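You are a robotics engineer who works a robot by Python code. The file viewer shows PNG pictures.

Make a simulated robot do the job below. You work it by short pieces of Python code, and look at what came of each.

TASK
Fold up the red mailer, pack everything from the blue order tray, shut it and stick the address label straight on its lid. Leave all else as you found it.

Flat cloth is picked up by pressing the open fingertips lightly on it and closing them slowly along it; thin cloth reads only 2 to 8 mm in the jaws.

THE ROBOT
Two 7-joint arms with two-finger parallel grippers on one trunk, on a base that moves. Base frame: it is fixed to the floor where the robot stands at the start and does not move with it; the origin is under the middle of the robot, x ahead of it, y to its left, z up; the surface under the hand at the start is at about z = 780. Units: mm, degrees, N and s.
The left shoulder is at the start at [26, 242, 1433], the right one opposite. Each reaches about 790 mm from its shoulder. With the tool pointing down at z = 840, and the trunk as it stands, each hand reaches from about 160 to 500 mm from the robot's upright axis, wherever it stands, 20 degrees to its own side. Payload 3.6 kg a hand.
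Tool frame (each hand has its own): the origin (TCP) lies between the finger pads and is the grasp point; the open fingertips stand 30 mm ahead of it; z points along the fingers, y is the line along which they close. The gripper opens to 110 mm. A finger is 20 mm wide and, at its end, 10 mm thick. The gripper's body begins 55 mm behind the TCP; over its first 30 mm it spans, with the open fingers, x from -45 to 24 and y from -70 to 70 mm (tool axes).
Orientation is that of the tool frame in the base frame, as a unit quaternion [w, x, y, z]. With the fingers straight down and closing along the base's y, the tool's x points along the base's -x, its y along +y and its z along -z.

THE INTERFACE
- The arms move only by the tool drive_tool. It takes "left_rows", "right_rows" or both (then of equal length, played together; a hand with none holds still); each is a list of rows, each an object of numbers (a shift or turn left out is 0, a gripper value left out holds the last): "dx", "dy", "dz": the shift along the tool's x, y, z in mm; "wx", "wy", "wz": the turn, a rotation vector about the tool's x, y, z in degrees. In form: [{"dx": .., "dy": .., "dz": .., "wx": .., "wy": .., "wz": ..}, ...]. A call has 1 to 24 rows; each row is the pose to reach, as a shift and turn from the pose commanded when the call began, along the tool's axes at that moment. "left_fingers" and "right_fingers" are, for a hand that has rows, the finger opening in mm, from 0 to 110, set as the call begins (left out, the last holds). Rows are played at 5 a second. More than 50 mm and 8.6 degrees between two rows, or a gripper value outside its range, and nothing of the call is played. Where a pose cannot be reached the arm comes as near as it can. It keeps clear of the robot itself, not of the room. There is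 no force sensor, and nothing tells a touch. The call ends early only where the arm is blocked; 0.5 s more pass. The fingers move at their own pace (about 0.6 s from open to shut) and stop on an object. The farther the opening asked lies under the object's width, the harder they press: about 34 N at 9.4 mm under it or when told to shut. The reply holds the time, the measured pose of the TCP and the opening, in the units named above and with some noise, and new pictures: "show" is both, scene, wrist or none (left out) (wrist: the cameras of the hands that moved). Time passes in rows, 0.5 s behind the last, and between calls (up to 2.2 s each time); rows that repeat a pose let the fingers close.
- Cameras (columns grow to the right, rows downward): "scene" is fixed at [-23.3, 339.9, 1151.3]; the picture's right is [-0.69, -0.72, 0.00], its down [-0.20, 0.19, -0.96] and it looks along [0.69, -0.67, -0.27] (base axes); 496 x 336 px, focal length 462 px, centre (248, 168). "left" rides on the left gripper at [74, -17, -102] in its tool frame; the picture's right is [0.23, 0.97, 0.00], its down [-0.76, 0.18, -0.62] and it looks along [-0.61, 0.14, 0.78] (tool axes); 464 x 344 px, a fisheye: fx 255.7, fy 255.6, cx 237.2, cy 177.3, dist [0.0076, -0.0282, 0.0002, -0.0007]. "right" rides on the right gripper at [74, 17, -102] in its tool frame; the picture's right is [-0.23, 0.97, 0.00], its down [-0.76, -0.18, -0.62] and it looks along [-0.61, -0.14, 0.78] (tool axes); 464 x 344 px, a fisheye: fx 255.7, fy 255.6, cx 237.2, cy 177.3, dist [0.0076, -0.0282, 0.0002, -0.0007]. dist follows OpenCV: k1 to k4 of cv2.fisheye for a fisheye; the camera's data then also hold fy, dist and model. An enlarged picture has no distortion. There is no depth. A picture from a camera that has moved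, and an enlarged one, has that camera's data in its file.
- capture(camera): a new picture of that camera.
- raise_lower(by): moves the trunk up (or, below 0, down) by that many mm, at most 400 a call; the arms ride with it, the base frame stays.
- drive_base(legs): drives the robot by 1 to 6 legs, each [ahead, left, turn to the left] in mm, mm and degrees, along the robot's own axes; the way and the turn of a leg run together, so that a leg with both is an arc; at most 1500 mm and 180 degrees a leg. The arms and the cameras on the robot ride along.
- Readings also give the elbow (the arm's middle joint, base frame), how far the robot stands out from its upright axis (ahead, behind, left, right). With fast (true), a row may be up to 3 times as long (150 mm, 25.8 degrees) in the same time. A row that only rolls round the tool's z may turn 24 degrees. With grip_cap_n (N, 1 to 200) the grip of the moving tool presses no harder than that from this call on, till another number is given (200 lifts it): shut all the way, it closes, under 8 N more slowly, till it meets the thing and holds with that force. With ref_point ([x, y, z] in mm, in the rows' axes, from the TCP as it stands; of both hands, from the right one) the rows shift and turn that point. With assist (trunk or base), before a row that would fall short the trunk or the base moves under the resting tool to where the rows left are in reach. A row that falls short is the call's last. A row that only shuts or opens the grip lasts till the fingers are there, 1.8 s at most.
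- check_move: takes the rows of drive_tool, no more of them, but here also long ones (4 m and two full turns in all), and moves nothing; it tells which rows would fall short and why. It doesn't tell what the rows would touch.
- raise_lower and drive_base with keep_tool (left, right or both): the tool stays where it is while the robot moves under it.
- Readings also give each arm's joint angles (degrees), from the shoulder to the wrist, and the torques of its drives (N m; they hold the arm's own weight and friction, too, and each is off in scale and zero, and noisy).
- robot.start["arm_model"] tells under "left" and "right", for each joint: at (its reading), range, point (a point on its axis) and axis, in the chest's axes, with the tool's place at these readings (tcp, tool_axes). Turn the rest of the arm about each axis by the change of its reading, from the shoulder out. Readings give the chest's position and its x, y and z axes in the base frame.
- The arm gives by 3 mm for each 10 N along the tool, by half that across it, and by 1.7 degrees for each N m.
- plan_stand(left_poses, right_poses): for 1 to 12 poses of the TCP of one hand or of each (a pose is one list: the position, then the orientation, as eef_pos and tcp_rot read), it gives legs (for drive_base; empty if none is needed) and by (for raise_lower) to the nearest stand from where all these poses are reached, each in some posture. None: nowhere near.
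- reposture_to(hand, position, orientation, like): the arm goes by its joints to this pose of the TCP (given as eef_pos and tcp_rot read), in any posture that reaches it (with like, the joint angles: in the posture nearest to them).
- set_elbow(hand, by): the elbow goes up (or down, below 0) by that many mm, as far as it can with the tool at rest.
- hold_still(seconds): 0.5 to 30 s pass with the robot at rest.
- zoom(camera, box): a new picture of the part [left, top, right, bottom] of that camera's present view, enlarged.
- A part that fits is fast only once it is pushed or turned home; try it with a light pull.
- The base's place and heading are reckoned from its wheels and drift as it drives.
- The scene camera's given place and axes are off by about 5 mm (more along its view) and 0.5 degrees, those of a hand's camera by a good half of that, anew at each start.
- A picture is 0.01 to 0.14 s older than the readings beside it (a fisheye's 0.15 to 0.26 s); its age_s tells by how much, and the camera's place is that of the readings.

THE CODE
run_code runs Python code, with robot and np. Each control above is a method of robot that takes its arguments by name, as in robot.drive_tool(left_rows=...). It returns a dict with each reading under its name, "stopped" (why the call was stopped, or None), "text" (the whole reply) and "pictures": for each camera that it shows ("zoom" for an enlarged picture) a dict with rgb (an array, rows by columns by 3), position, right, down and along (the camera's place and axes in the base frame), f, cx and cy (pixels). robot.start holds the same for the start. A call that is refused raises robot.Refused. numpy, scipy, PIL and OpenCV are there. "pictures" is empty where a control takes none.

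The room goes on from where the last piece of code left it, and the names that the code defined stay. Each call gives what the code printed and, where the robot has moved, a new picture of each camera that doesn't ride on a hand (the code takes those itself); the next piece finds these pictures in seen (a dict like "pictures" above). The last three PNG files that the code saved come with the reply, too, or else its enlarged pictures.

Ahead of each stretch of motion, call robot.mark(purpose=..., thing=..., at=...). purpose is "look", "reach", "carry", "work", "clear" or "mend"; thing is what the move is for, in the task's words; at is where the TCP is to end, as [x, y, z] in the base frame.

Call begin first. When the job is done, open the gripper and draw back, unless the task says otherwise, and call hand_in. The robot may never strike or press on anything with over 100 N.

Request:
begin()

```text
The code runs in /workdir/runs/start0.
time: 0.0
left_eef_pos: [345.7, 50.2, 1094.6]
left_tcp_rot: [0.0, -0.001, 1.0, 0.001]
left_grip_width: 110.0
left_joint angles: [49.8, 20.2, -71.6, 108.0, 99.4, -128.1, 123.3]
left_joint torques: [12.99, -1.56, 5.25, 3.67, -0.02, -0.04, 0.0]
left_elbow: [258.6, 323.9, 1238.3]
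right_eef_pos: [413.6, -336.8, 1095.0]
right_tcp_rot: [0.0, 0.0, 1.0, 0.0]
right_grip_width: 110.0
right_joint angles: [28.9, -12.9, 30.8, 101.6, 78.5, 163.6, 68.9]
right_joint torques: [13.25, 1.12, -3.24, 5.69, -0.07, -0.12, 0.08]
right_elbow: [190.7, -188.1, 1174.3]
trunk travel left (down, up): [-546.0, 217.0]
robot x, y, heading: [0.6, 0.1, 0.1]
stands out: [469.0, 270.0, 387.0, 407.0]
chest position: [6.4, -0.2, 1433.1]
chest axes: [[0.9999, 0.0, -0.016], [0.0, 1.0, 0.0], [0.016, 0.0, 0.9999]]
at 0 s; pictures: scene
```

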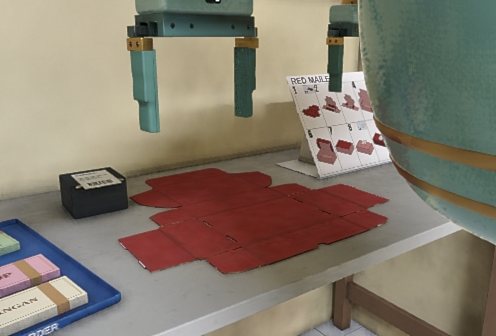

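```python
from PIL import Image
import cv2, json
print(robot.start.keys())
print(json.dumps(robot.start['arm_model'],default=lambda o:o.tolist())[:3000])
def save(p,name,s=2):
    im=Image.fromarray(p['rgb']); im=im.resize((im.width*s,im.height*s),Image.LANCZOS); im.save(name)
P0={}
for c in ['scene','left','right']:
    r=robot.capture(camera=c)
    P0[c]=r['pictures'][c]
    print({k:v for k,v in P0[c].items() if k!='rgb'})
    save(P0[c],c+'.png')
```

```text
dict_keys(['stopped', 'text', 'time', 'left_eef_pos', 'left_tcp_rot', 'left_grip_width', 'left_joint angles', 'left_joint torques', 'left_elbow', 'right_eef_pos', 'right_tcp_rot', 'right_grip_width', 'right_joint angles', 'right_joint torques', 'right_elbow', 'trunk travel left (down, up)', 'robot x, y, heading', 'stands out', 'chest position', 'chest axes', 'pictures', 'arm_model'])
{"left": {"at": [49.81, 20.17, -71.64, 108.02, 99.44, -128.13, 123.3], "range": [[-66.0, 170.0], [-23.0, 147.0], [-147.0, 147.0], [2.0, 144.0], [-164.0, 164.0], [-164.0, 164.0], [-172.0, 172.0]], "point": [[19.5, 173.7, 0.2], [19.5, 241.8, 0.2], [86.6, 274.0, -56.4], [256.5, 323.4, -187.8], [299.7, 237.0, -184.5], [340.7, 50.2, -142.3], [341.5, 50.2, -197.3]], "axis": [[0.0, -1.0, 0.0], [0.6451, 0.0, 0.7641], [-0.7173, -0.3448, 0.6055], [-0.5292, -0.2957, -0.7953], [-0.2092, 0.9538, -0.2155], [-0.7319, 0.4744, 0.4892], [-0.0154, -0.0006, 0.9999]], "slides": [false, false, false, false, false, false, false], "tcp": [343.6, 50.3, -332.3], "tool_axes": [[-0.9999, -0.001, -0.0154], [-0.001, 1.0, 0.0006], [0.0154, 0.0006, -0.9999]]}, "right": {"at": [28.88, -12.89, 30.82, 101.62, 78.5, 163.56, 68.91], "range": [[-66.0, 170.0], [-23.0, 147.0], [-147.0, 147.0], [2.0, 144.0], [-164.0, 164.0], [-164.0, 164.0], [-172.0, 172.0]], "point": [[19.5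, -173.6, 0.3], [19.5, -241.7, 0.3], [63.6, -220.8, -79.6], [190.0, -186.6, -256.8], [272.3, -232.4, -235.0], [408.5, -337.0, -140.9], [409.4, -337.0, -195.9]], "axis": [[0.0, -1.0, 0.0], [-0.8754, 0.0, -0.4833], [0.4711, 0.2231, -0.8534], [-0.3559, -0.8372, -0.4154], [0.6956, -0.5341, 0.4805], [0.816, -0.3116, -0.4868], [0.0165, 0.0001, -0.9999]], "slides": [false, false, false, false, false, false, false], "tcp": [411.6, -337.0, -330.9], "tool_axes": [[-0.9999, 0.0001, -0.0165], [0.0001, 1.0, 0.0001], [0.0165, 0.0001, -0.9999]]}}
{'position': array([ -23.3,  339.9, 1151.3]), 'right': array([-0.6944, -0.7196,  0.    ]), 'down': array([-0.1978,  0.1909, -0.9615]), 'along': array([ 0.6919, -0.6676, -0.2749]), 'f': 461.6, 'cx': 248.0, 'cy': 168.0, 'age_s': 0.123}
{'position': array([ 271.5,   32.9, 1197.9]), 'right': array([-2.290e-01,  9.734e-01, -3.000e-04]), 'down': array([0.7621, 0.1795, 0.6221]), 'along': array([ 0.6056,  0.1423, -0.7829]), 'f': 255.7, 'cx': 237.2, 'cy': 177.3, 'fy': 255.6, 'dist': array([ 0.0076, -0.0282,  0.0002, -0.0007]), 'model': 'fisheye', 'age_s': 0.175}
{'position': array([ 340.7, -320.4, 1196.9]), 'right': array([2.273e-01, 9.738e-01, 6.000e-04]), 'down': array([ 0.7617, -0.1781,  0.623 ]), 'along': array([ 0.6068, -0.1412, -0.7822]), 'f': 255.7, 'cx': 237.2, 'cy': 177.3, 'fy': 255.6, 'dist': array([ 0.0076, -0.0282,  0.0002, -0.0007]), 'model': 'fisheye', 'age_s': 0.169}
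at 0 s; pictures: scene.png, left.png, right.png
```

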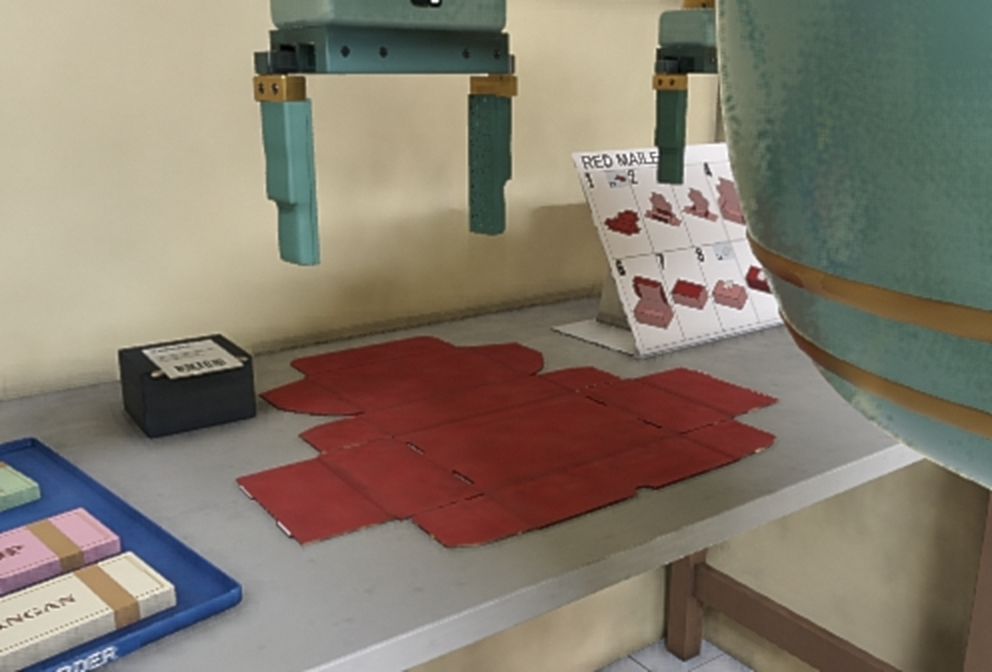

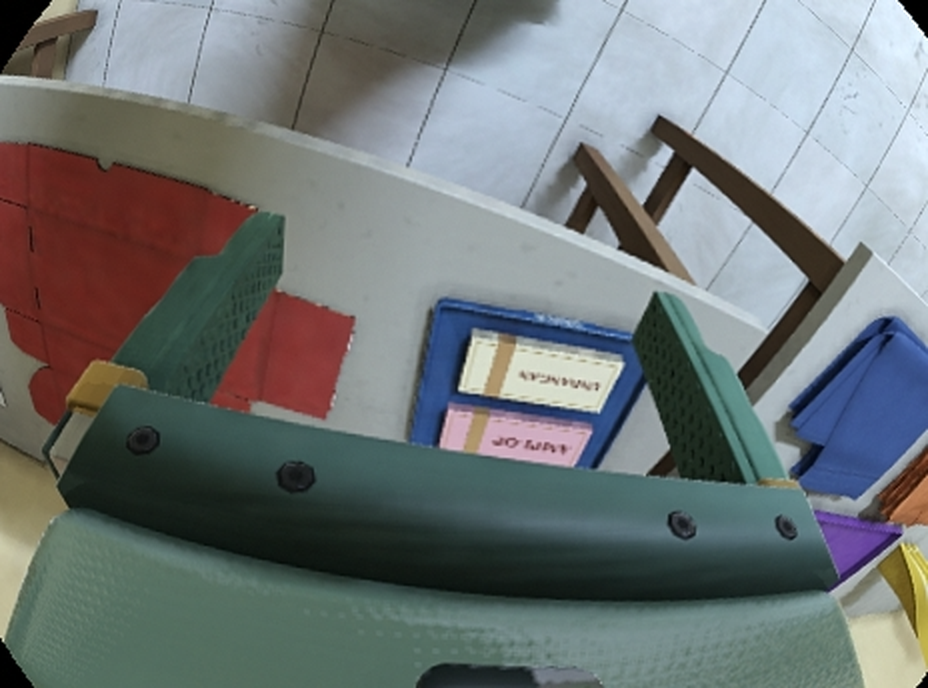

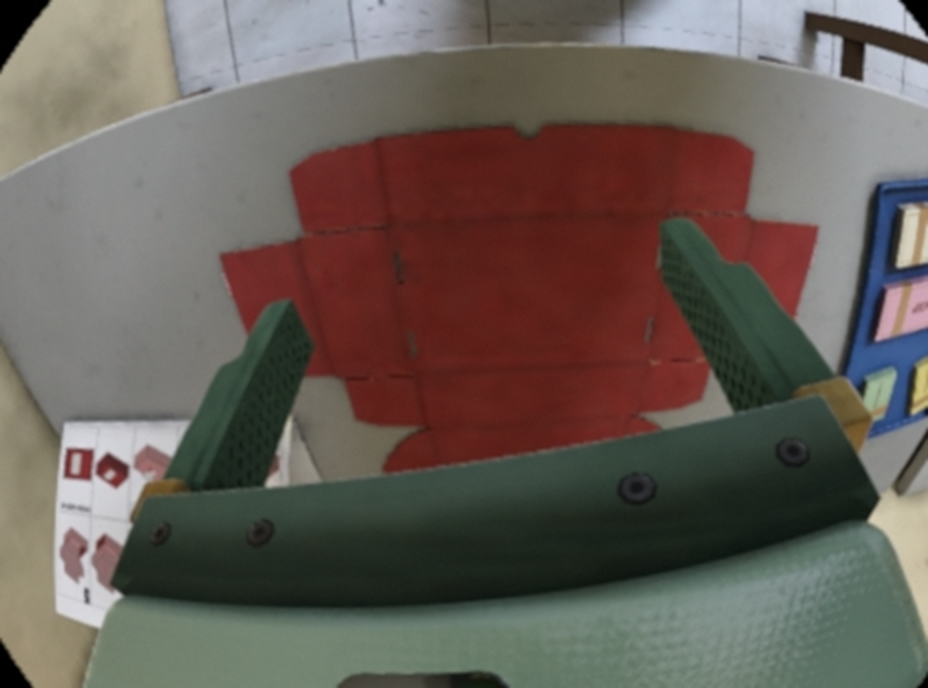

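```python
r=robot.zoom(camera='scene',box=[280,70,400,180]); z=r['pictures']['zoom']; print(z['rgb'].shape,{k:v for k,v in z.items() if k!='rgb'}); save(z,'z1.png',2)
r=robot.zoom(camera='scene',box=[50,155,140,225]); z=r['pictures']['zoom']; save(z,'z2.png',2)
r=robot.zoom(camera='right',box=[15,195,165,325]); z=r['pictures']['zoom']; save(z,'z3.png',2)
```

```text
(336, 496, 3) {'position': array([ -23.3,  339.9, 1151.3]), 'right': array([-0.6944, -0.7196,  0.    ]), 'down': array([-0.1978,  0.1909, -0.9615]), 'along': array([ 0.6919, -0.6676, -0.2749]), 'f': 1409.9, 'cx': -33.0, 'cy': 299.3, 'age_s': 0.123}
at 0 s; pictures: z1.png, z2.png, z3.png
```

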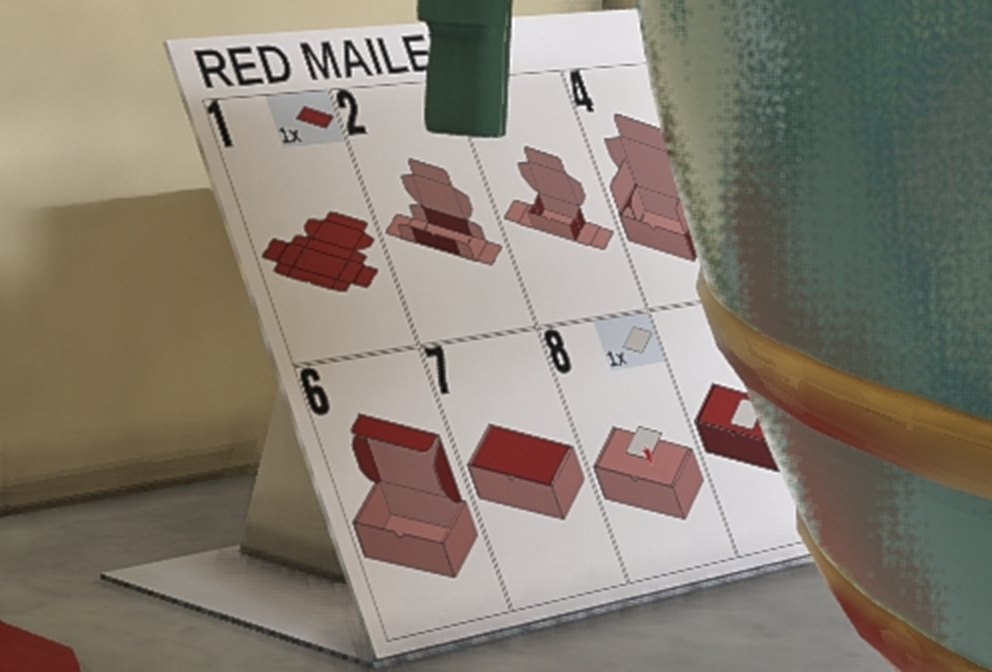

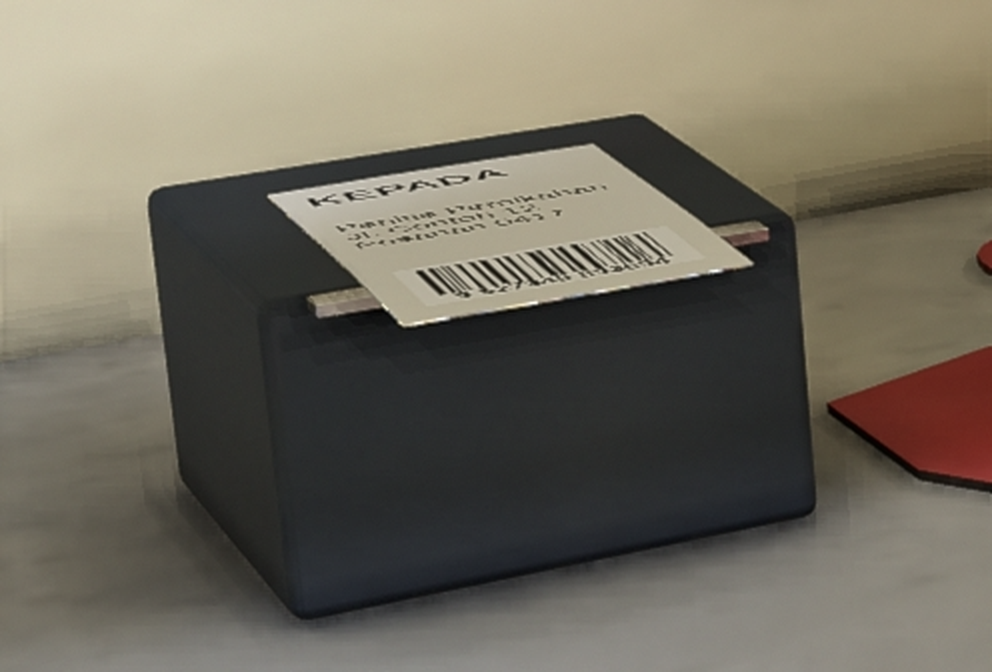

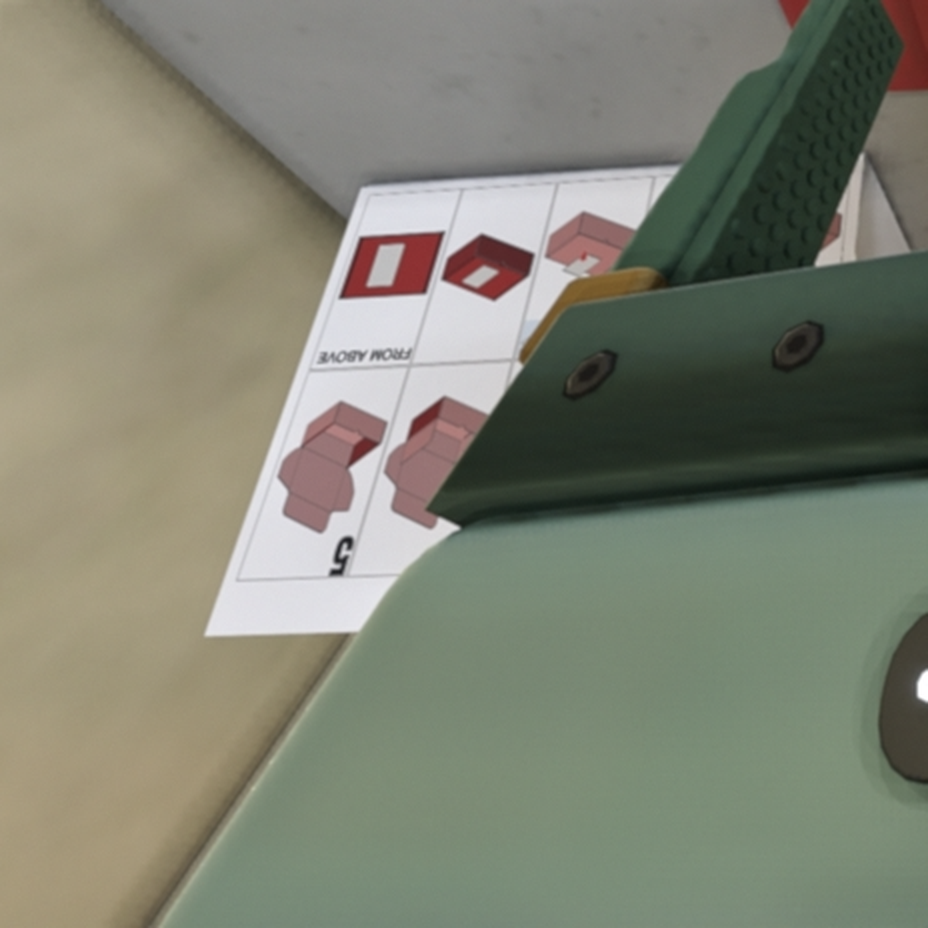

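```python
from scipy.spatial.transform import Rotation as Rot
def proj(p,X):
    X=np.asarray(X,float); d=X-p['position']
    x=d@p['right']; y=d@p['down']; z=d@p['along']
    if p.get('model')=='fisheye':
        r=np.hypot(x,y); th=np.arctan2(r,z); k=p['dist']
        td=th*(1+k[0]*th**2+k[1]*th**4+k[2]*th**6+k[3]*th**8)
        s=td/np.maximum(r,1e-9)
        return np.stack([p['cx']+p['f']*x*s,p['cy']+p['fy']*y*s],-1)
    z=np.where(z>1e-3,z,1e-3)
    return np.stack([p['cx']+p['f']*x/z,p['cy']+p.get('fy',p['f'])*y/z],-1)
def ray(p,u,v):
    a=(u-p['cx'])/p['f']; b=(v-p['cy'])/p.get('fy',p['f'])
    if p.get('model')=='fisheye':
        td=np.hypot(a,b); th=td; k=p['dist']
        for i in range(20):
            th=td/(1+k[0]*th**2+k[1]*th**4+k[2]*th**6+k[3]*th**8)
        s=np.sin(th)/max(td,1e-9); d=a*s*p['right']+b*s*p['down']+np.cos(th)*p['along']
    else: d=a*p['right']+b*p['down']+p['along']
    return d/np.linalg.norm(d)
def onz(p,u,v,z):
    d=ray(p,u,v); return p['position']+d*(z-p['position'][2])/d[2]
def tri(obs):
    A=np.zeros((3,3)); b=np.zeros(3)
    for p,u,v in obs:
        d=ray(p,u,v); M=np.eye(3)-np.outer(d,d); A+=M; b+=M@p['position']
    X=np.linalg.solve(A,b)
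    return X,[float(np.linalg.norm(np.cross(X-p['position'],ray(p,u,v)))) for p,u,v in obs]
from PIL import ImageDraw
def ortho(ps,xr,yr,z,s=2,grid=50,name=None,gain=1.0):
    # top view: up = +x, left = +y
    if isinstance(ps,dict): ps=[ps]
    H=int((xr[1]-xr[0])*s); W=int((yr[1]-yr[0])*s)
    xs=xr[1]-(np.arange(H)+.5)/s; ys=yr[1]-(np.arange(W)+.5)/s
    X=np.stack([np.repeat(xs[:,None],W,1),np.repeat(ys[None],H,0),np.full((H,W),z)],-1)
    out=np.zeros((H,W,3),np.uint8)
    for p in ps:
        uv=proj(p,X).astype(np.float32)-0.5
        h,w=p['rgb'].shape[:2]
        m=(uv[...,0]>=0)&(uv[...,0]<=w-1)&(uv[...,1]>=0)&(uv[...,1]<=h-1)
        im=cv2.remap(p['rgb'],uv[...,0],uv[...,1],cv2.INTER_CUBIC)
        out[m]=im[m]
    out=np.clip(out.astype(float)*gain,0,255).astype(np.uint8)
    im=Image.fromarray(out); D=ImageDraw.Draw(im)
    if grid:
        for x in range(int(np.ceil(xr[0]/grid))*grid,int(xr[1])+1,grid):
            for y in range(int(np.ceil(yr[0]/grid))*grid,int(yr[1])+1,grid):
                u=(yr[1]-y)*s; v=(xr[1]-x)*s
                D.line([u-3,v,u+3,v],fill=(255,255,0)); D.line([u,v-3,u,v+3],fill=(255,255,0))
            D.text((2,(xr[1]-x)*s-5),str(x),fill=(0,255,255))
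        for y in range(int(np.ceil(yr[0]/grid))*grid,int(yr[1])+1,grid):
            D.text(((yr[1]-y)*s-10,2),str(y),fill=(0,255,255))
    if name: im.save(name)
    return im
def Z(cam,box):
    return robot.zoom(camera=cam,box=[int(b) for b in box])['pictures']['zoom']
zs=[Z('scene',[x,y,x+110,y+74]) for x in (100,200,300) for y in (150,215)]
ortho([P0['scene']]+zs,(250,800),(-650,150),781,1.5,name='o1.png',gain=1.3)
zr=[Z('right',[x,y,x+120,y+120]) for x in (90,200,305) for y in (40,140)]
ortho([P0['right']]+zr,(250,800),(-650,150),781,1.5,name='o2.png',gain=1.3)
ortho([P0['left']],(200,800),(-400,500),781,1.3,name='o3.png')
```

```text
at 0 s; pictures: o1.png, o2.png, o3.png
```

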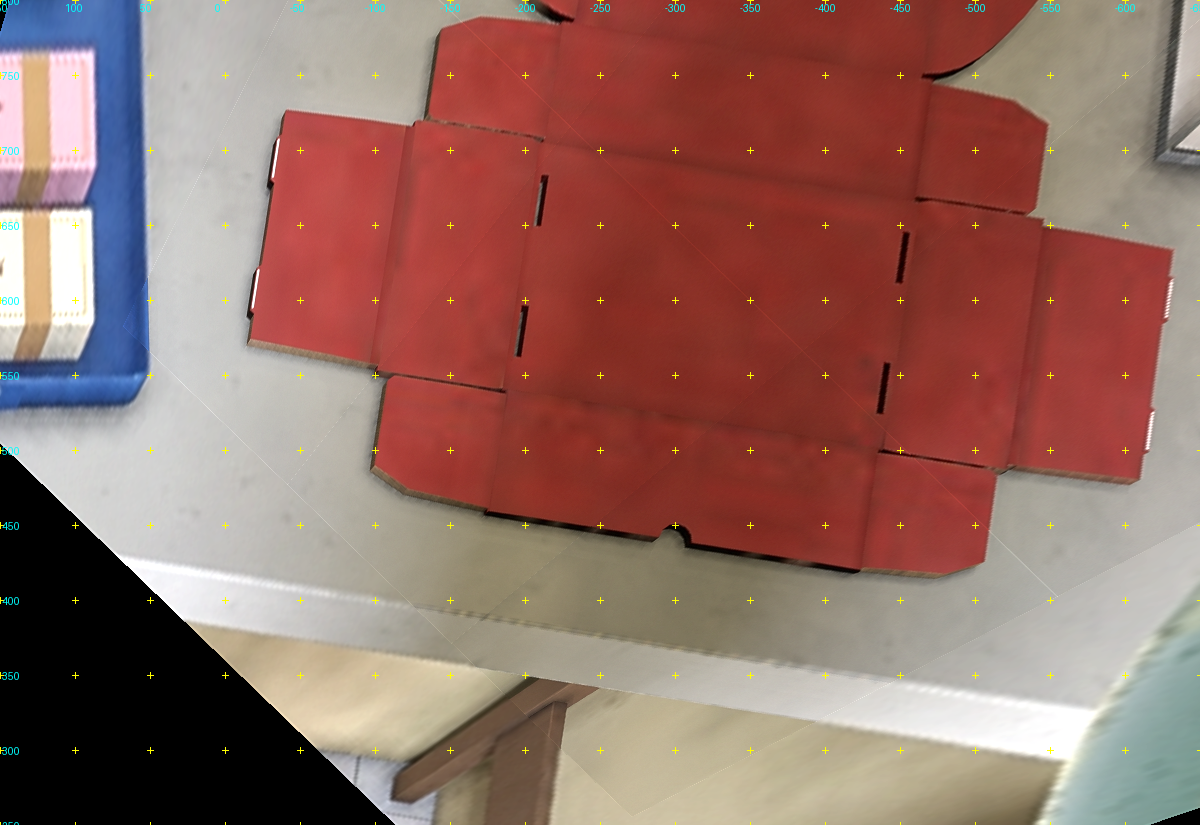

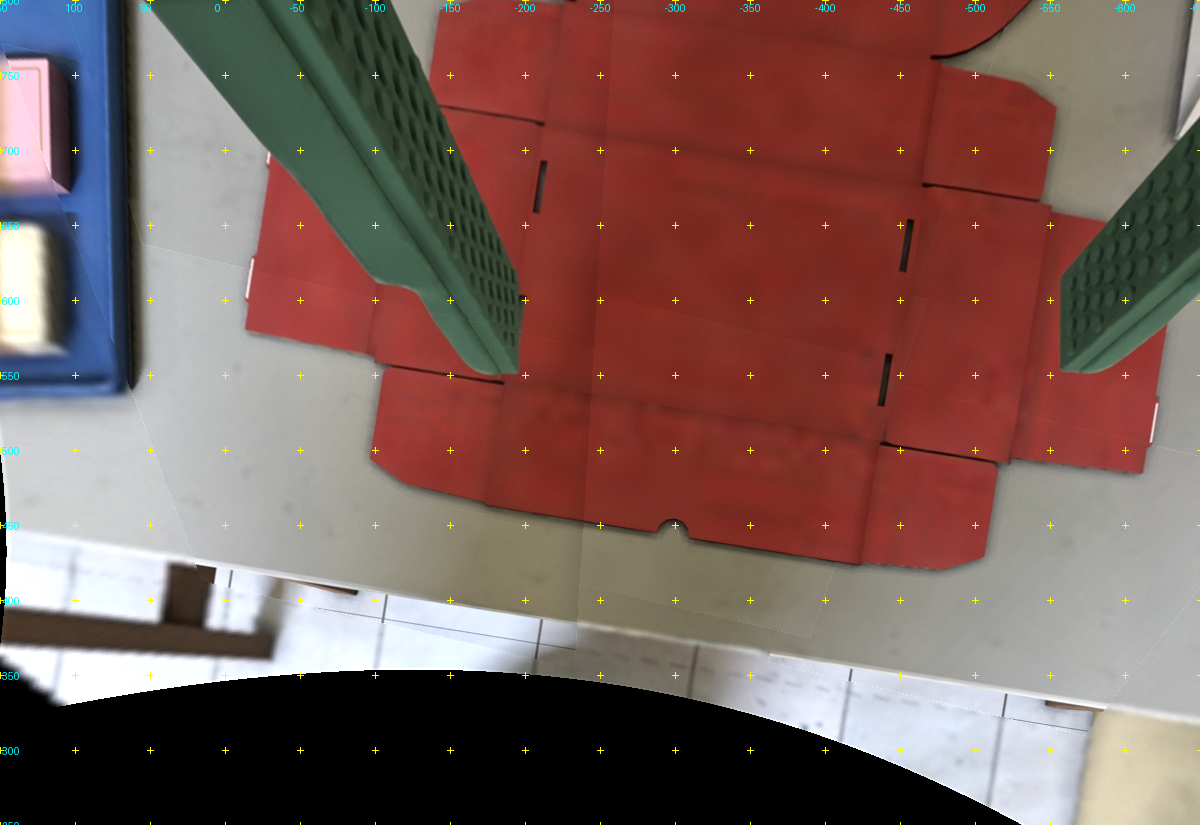

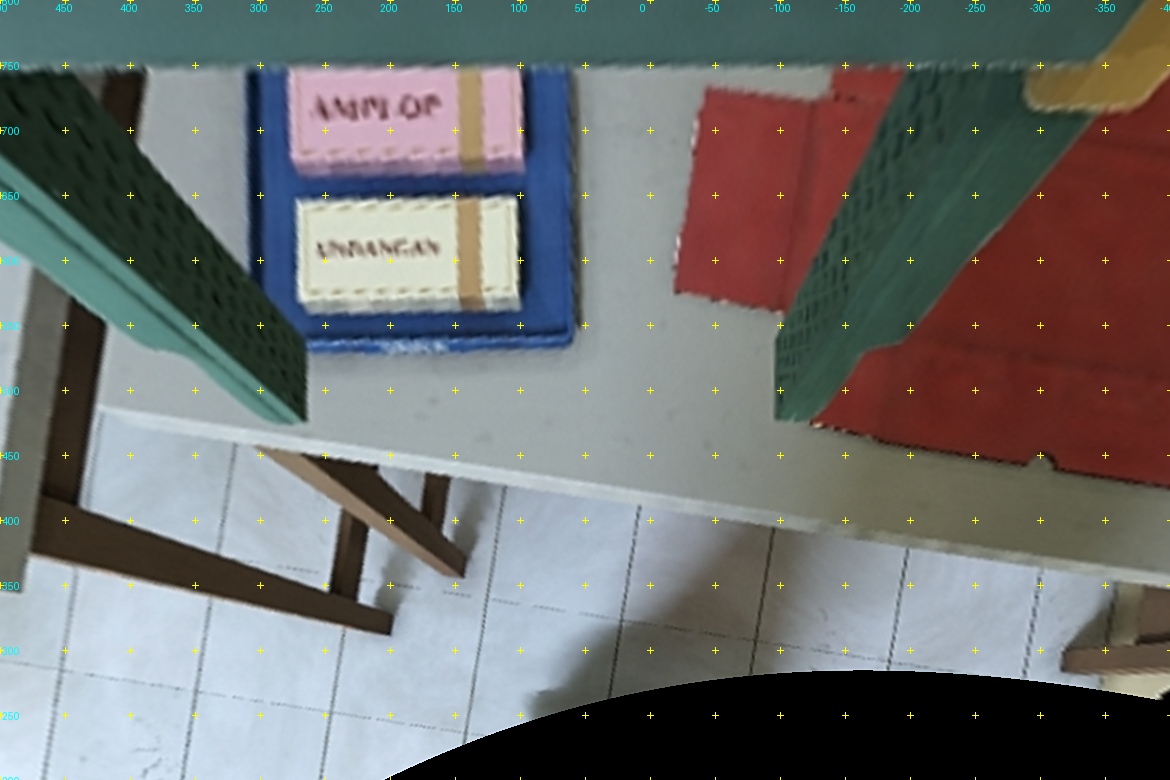

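```python
zs2=[Z('scene',[x,y,x+100,y+68]) for x in (0,90,180,270) for y in (140,200,262)]
ortho([P0['scene']]+zs+zs2,(400,1250),(-750,350),783,1.1,name='o1.png',gain=1.3)
save(Z('scene',[0,200,170,336]),'z1.png',2)
save(Z('right',[385,70,464,240]),'z2.png',2)
```

```text
at 0 s; pictures: o1.png, z1.png, z2.png
```

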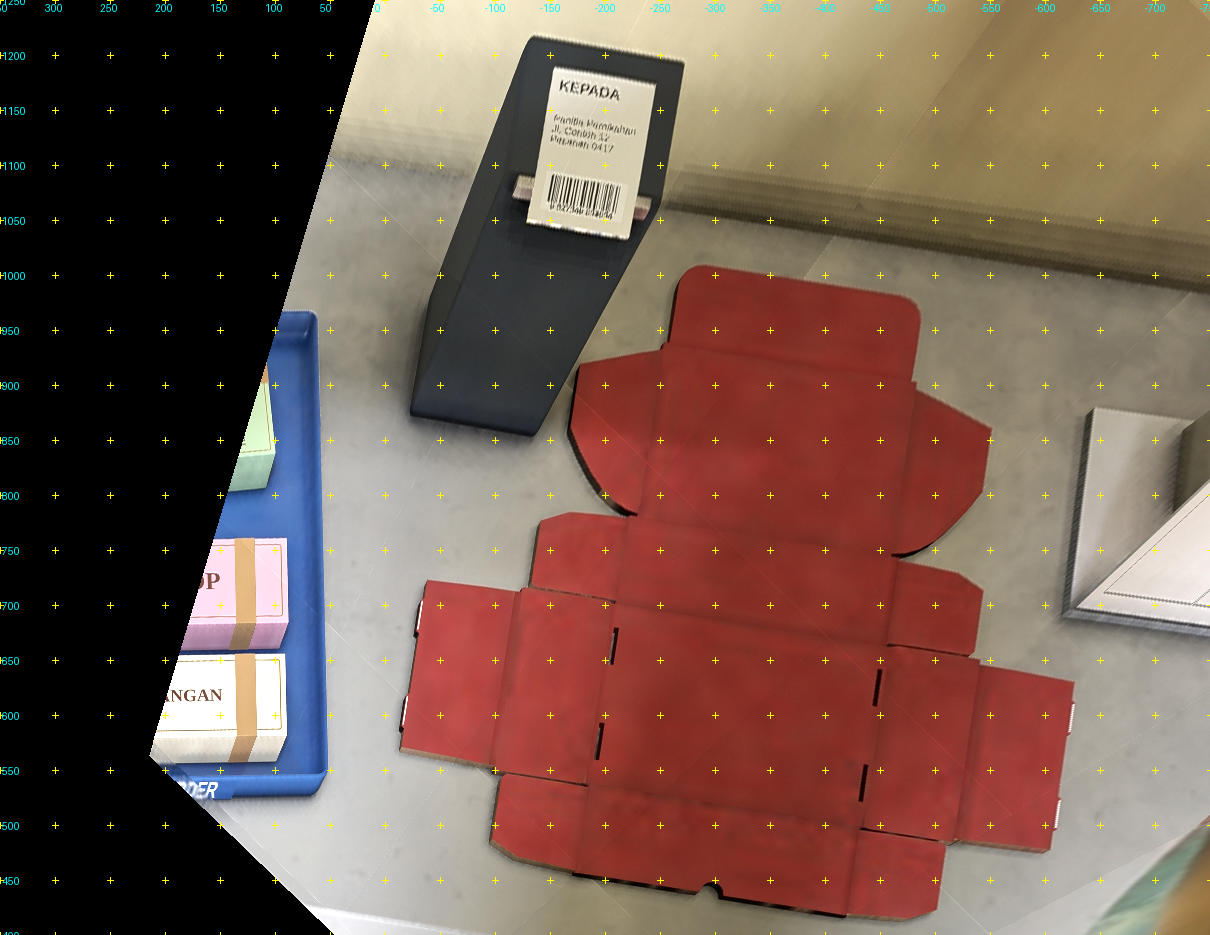

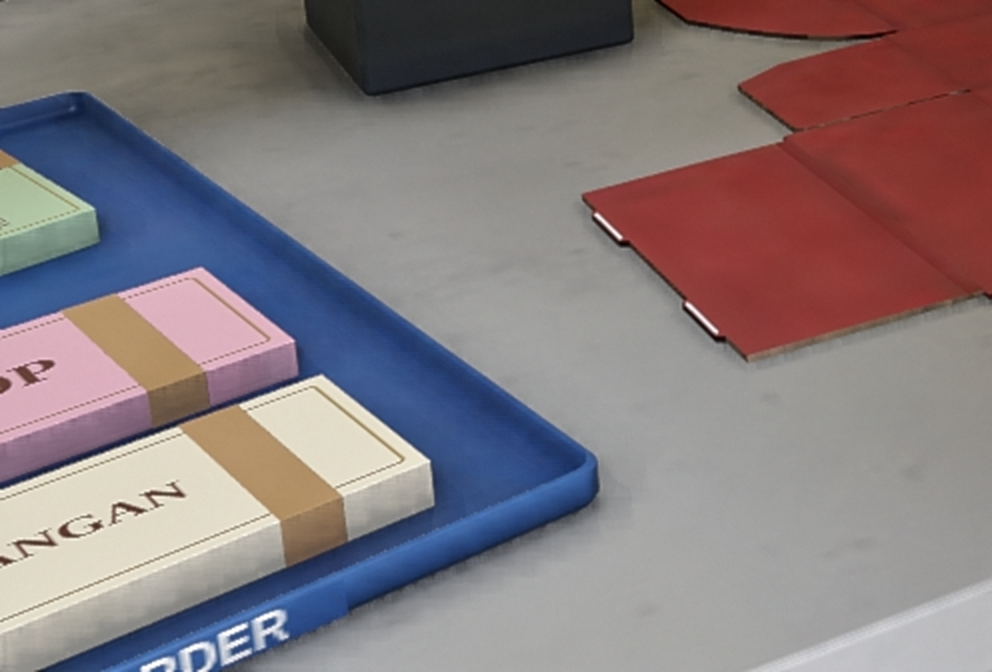

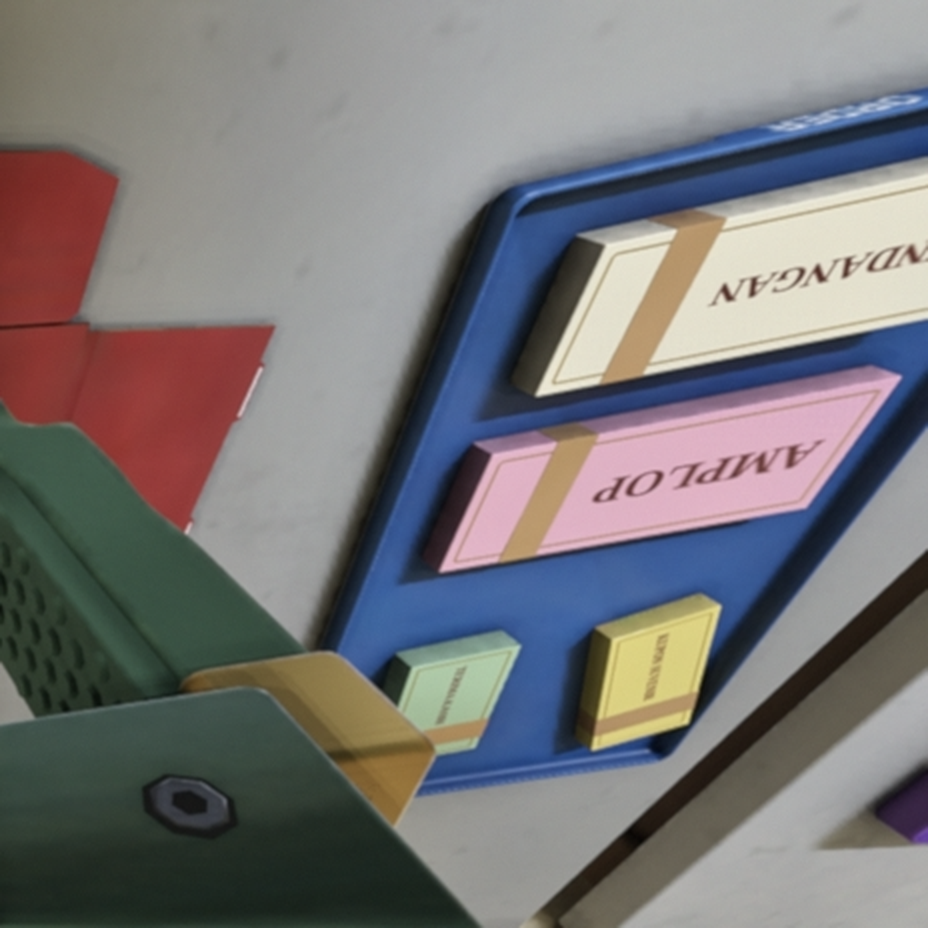

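```python
def sv(p,name,s=2,gain=1.0):
    a=np.clip(p['rgb'].astype(float)*gain,0,255).astype(np.uint8)
    im=Image.fromarray(a); im=im.resize((int(im.width*s),int(im.height*s)),Image.LANCZOS); im.save(name)
A=Z('scene',[112,222,195,278]); sv(A,'z1.png',2,1.3)
B=Z('scene',[190,225,273,281]); sv(B,'z2.png',2,1.3)
C=Z('scene',[310,195,393,251]); sv(C,'z3.png',2,1.3)
```

```text
at 0 s; pictures: z1.png, z2.png, z3.png
```

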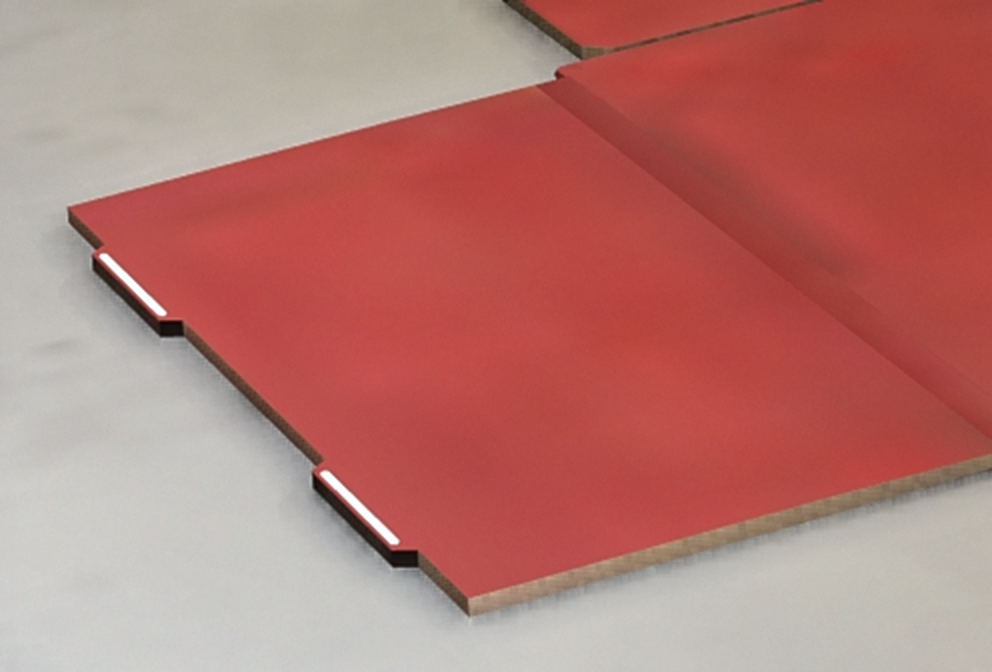

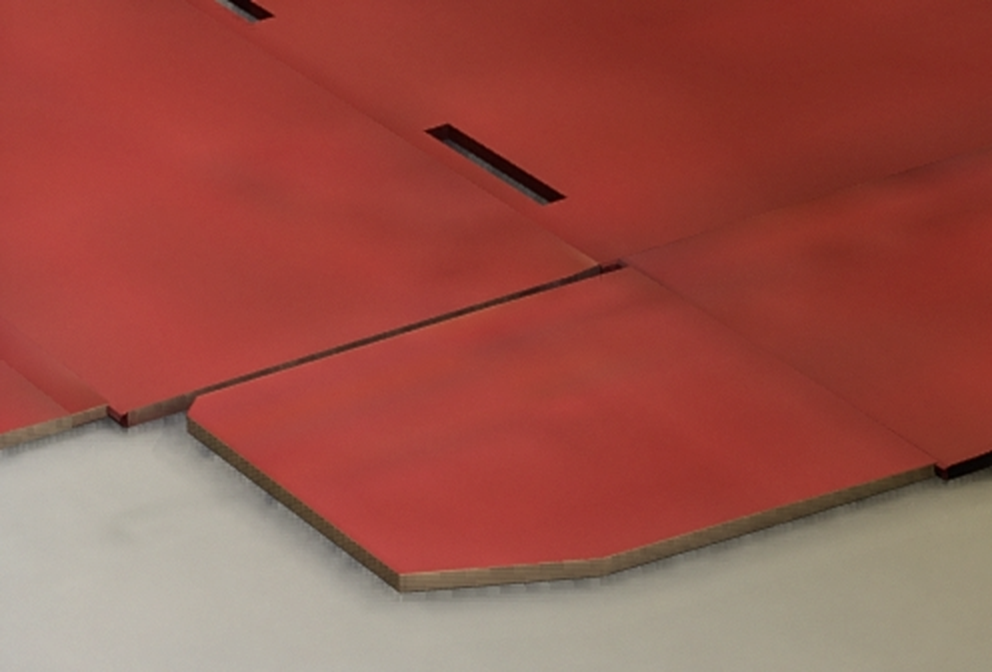

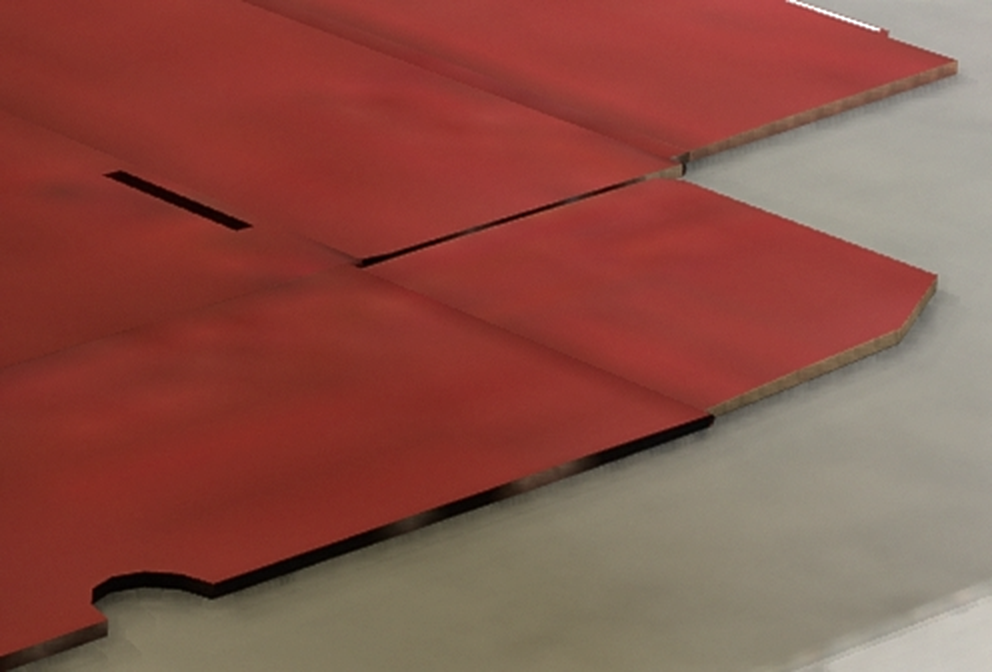

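```python
D_=Z('scene',[125,165,208,221]); sv(D_,'z1.png',2,1.3)
E=Z('scene',[205,160,288,216]); sv(E,'z2.png',2,1.3)
F=Z('scene',[315,80,385,127]); sv(F,'z3.png',2,1.1)
```

```text
at 0 s; pictures: z1.png, z2.png, z3.png
```

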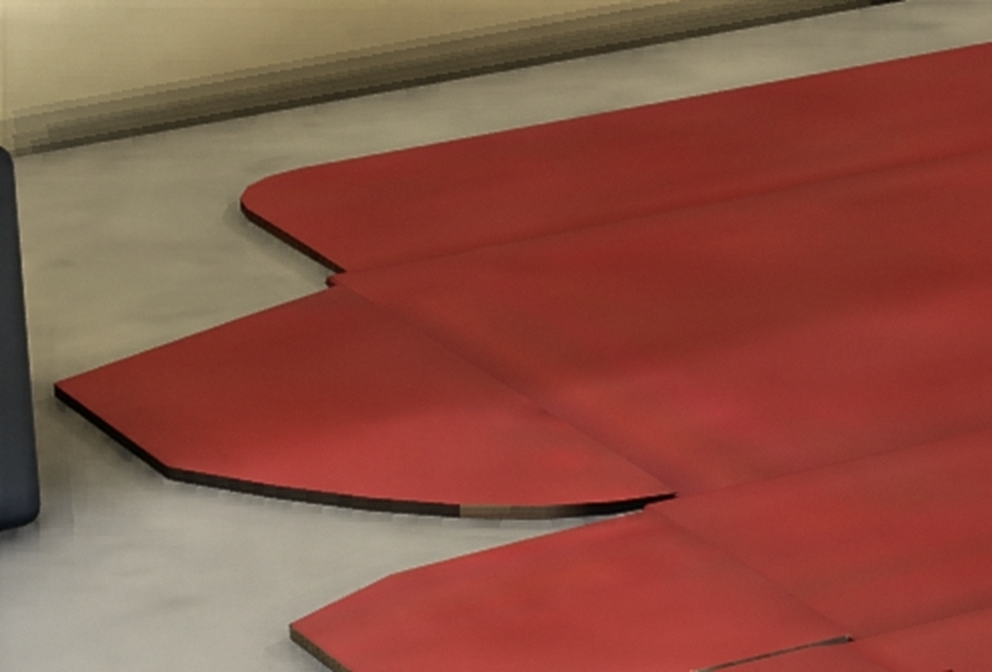

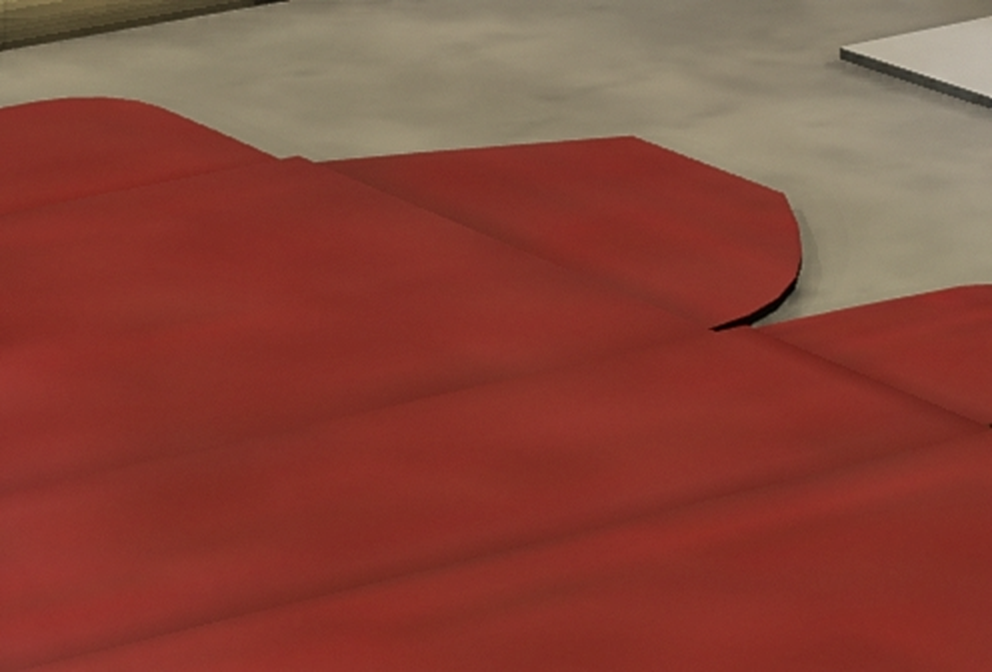

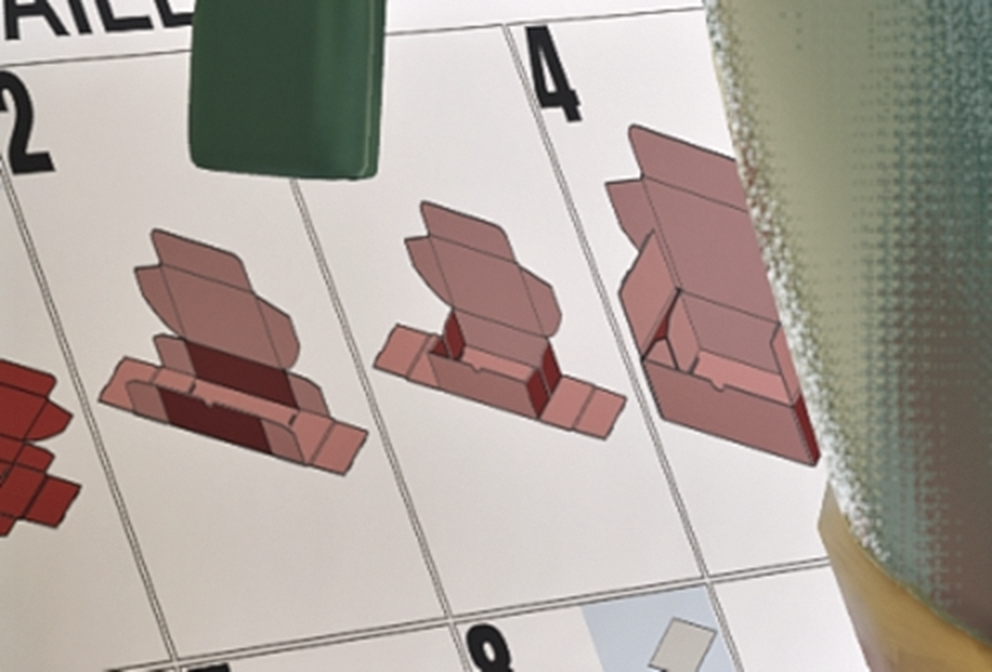

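```python
RA=Z('right',[105,62,215,172]); sv(RA,'z1.png',2,1.3)
RB=Z('right',[315,50,425,160]); sv(RB,'z2.png',2,1.3)
LA=Z('left',[105,130,195,220]); sv(LA,'z3.png',2,1.2)
print(RA['rgb'].shape)
```

```text
(464, 464, 3)
at 0 s; pictures: z1.png, z2.png, z3.png
```

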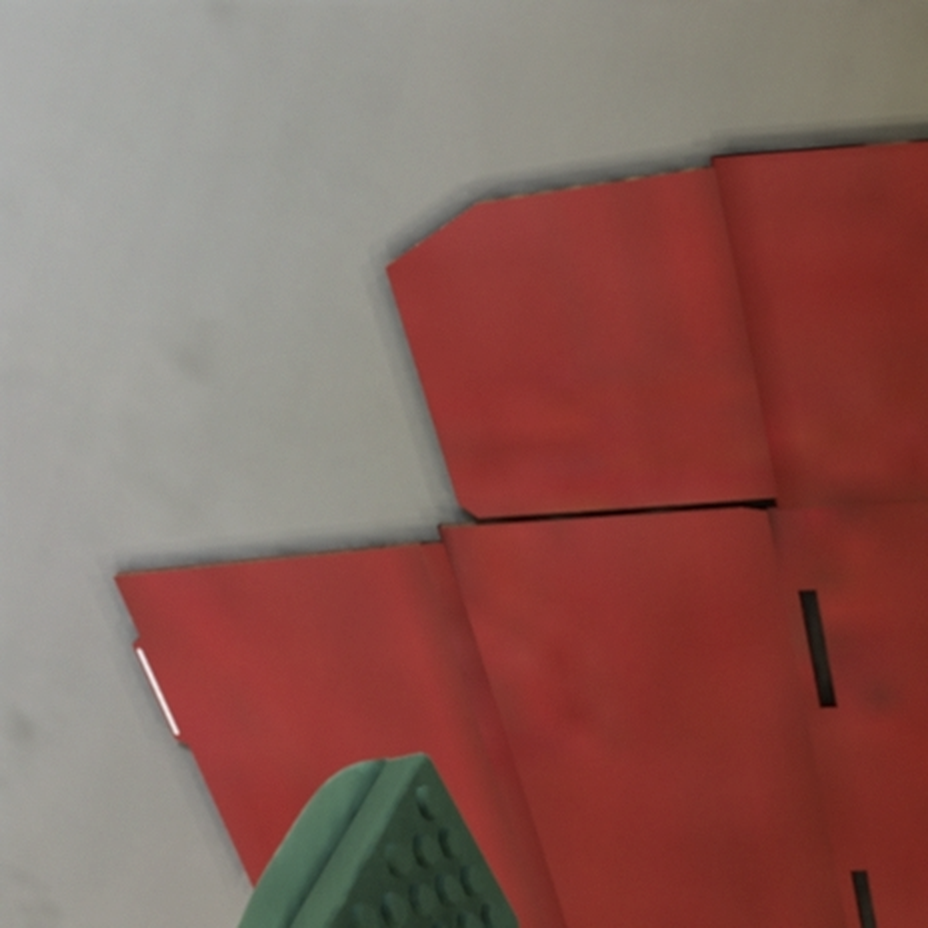

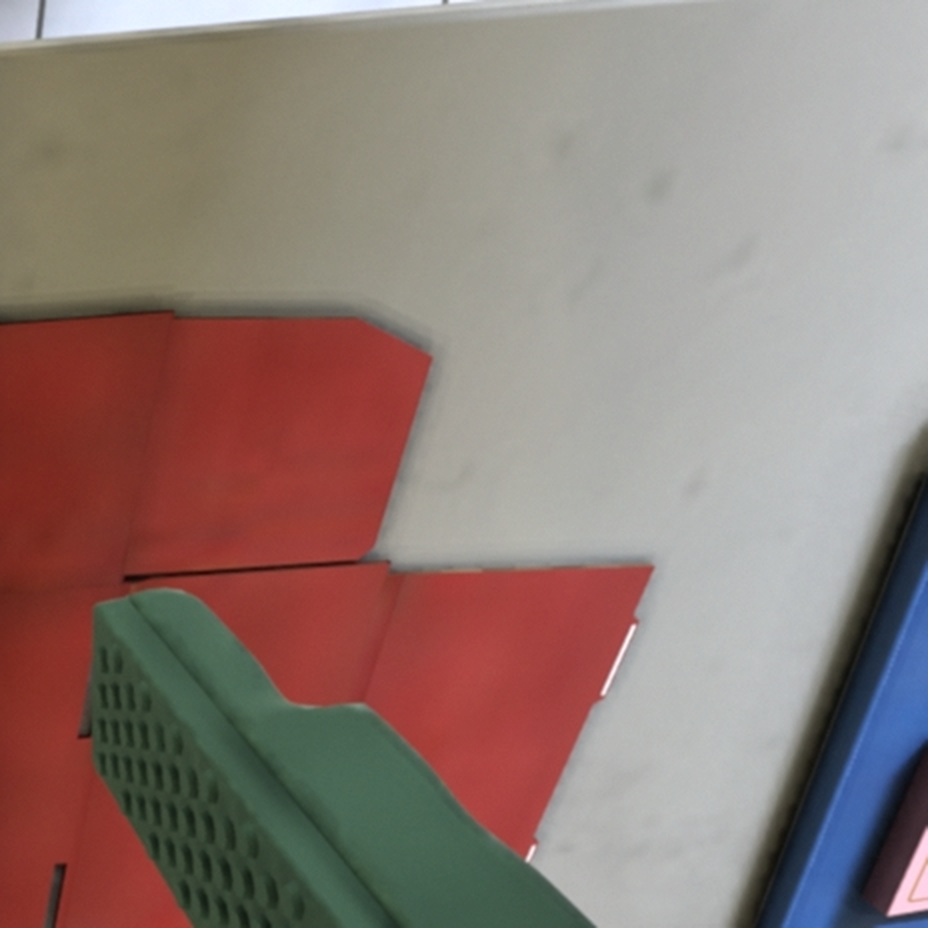

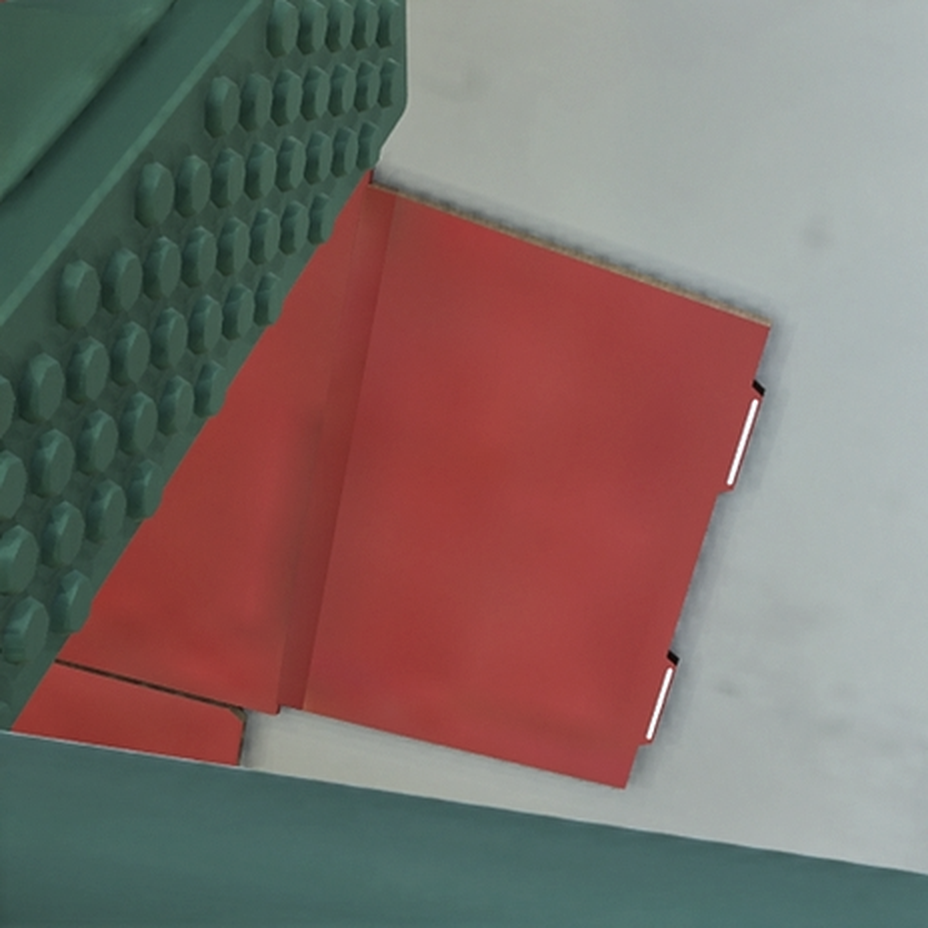

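```python
np.set_printoptions(precision=1,suppress=True,linewidth=150)
def o(p,u,v,s=2): return (p,u/s,v/s)
pts={
'Lin_front':[o(A,469,598),o(RB,654,566),o(LA,770,326)],
'Lin_back':[o(A,69,207),o(LA,626,788)],
'Lear_tip':[o(B,400,575),o(RB,431,356)],
'Lfront_corner':[o(B,945,466),o(RB,174,313)],
'Lwall_top_front':[o(B,126,413),o(RB,389,562)],
'Rin_front':[o(C,957,61),o(RA,116,577)],
'Rear_tip':[o(C,937,276),o(RA,387,268)],
'Rfront_corner':[o(C,713,415),o(RA,712,158)],
'Rfloor_front':[o(C,357,265),o(RA,776,504)],
'Rslot_a':[o(C,251,225),o(RA,799,591)],
'Rslot_b':[o(C,104,175),o(RA,836,707)],
}
for k,v in pts.items():
    X,e=tri(v); print(k,X,np.round(e,1),[onz(p,u,w,783)[:2] for p,u,w in v])
print(tri([o(RB,654,566),o(LA,770,326)]))
print(tri([o(A,469,598),o(LA,770,326)]))
print(tri([o(A,469,598),o(RB,654,566)]))
```

```text
Lin_front [576.5 -17.  782.1] [2.3 2.9 0.7] [array([571. , -15.2]), array([578.9, -15.1]), array([575.3, -17.4])]
Lin_back [734.2 -43.1 778.6] [1.6 1.6] [array([722.7, -38.8]), array([731.2, -41.5])]
Lear_tip [491.5 -99.  781.8] [2. 2.] [array([486.9, -97.3]), array([492.9, -98.2])]
Lfront_corner [ 461.6 -174.8  781.7] [2.1 2.1] [array([ 457.1, -172.8]), array([ 463.1, -174. ])]
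Lwall_top_front [ 555.7 -102.2  781.7] [2.4 2.4] [array([549.7, -99.9]), array([ 557.4, -101.1])]
Rin_front [ 483.9 -613.3  779.3] [1.5 1.5] [array([ 477.5, -604.6]), array([ 483.9, -609.9])]
Rear_tip [ 427.6 -507.   780.2] [1.5 1.5] [array([ 423. , -501.4]), array([ 428.3, -505.1])]
Rfront_corner [ 422.1 -424.8  780.3] [1.6 1.6] [array([ 417.4, -419.8]), array([ 422.9, -423.4])]
Rfloor_front [ 503.2 -438.4  780. ] [1.8 1.8] [array([ 496.9, -432.2]), array([ 503.8, -436.7])]
Rslot_a [ 527.7 -440.4  780.1] [1.7 1.7] [array([ 521.4, -434.3]), array([ 528. , -438.9])]
Rslot_b [ 562.9 -442.1  779.9] [2.1 2.1] [array([ 555.2, -435.2]), array([ 563.3, -440.4])]
(array([576.2, -17.1, 784.4]), [1.6298410283416847, 1.6298410283415548])
(array([577.1, -18.2, 779.7]), [0.6322003726662444, 0.6322003726661188])
(array([576.8, -16.7, 782.1]), [2.5555026338779845, 2.5555026338780698])
at 0 s; pictures: none, as the robot has not moved
```

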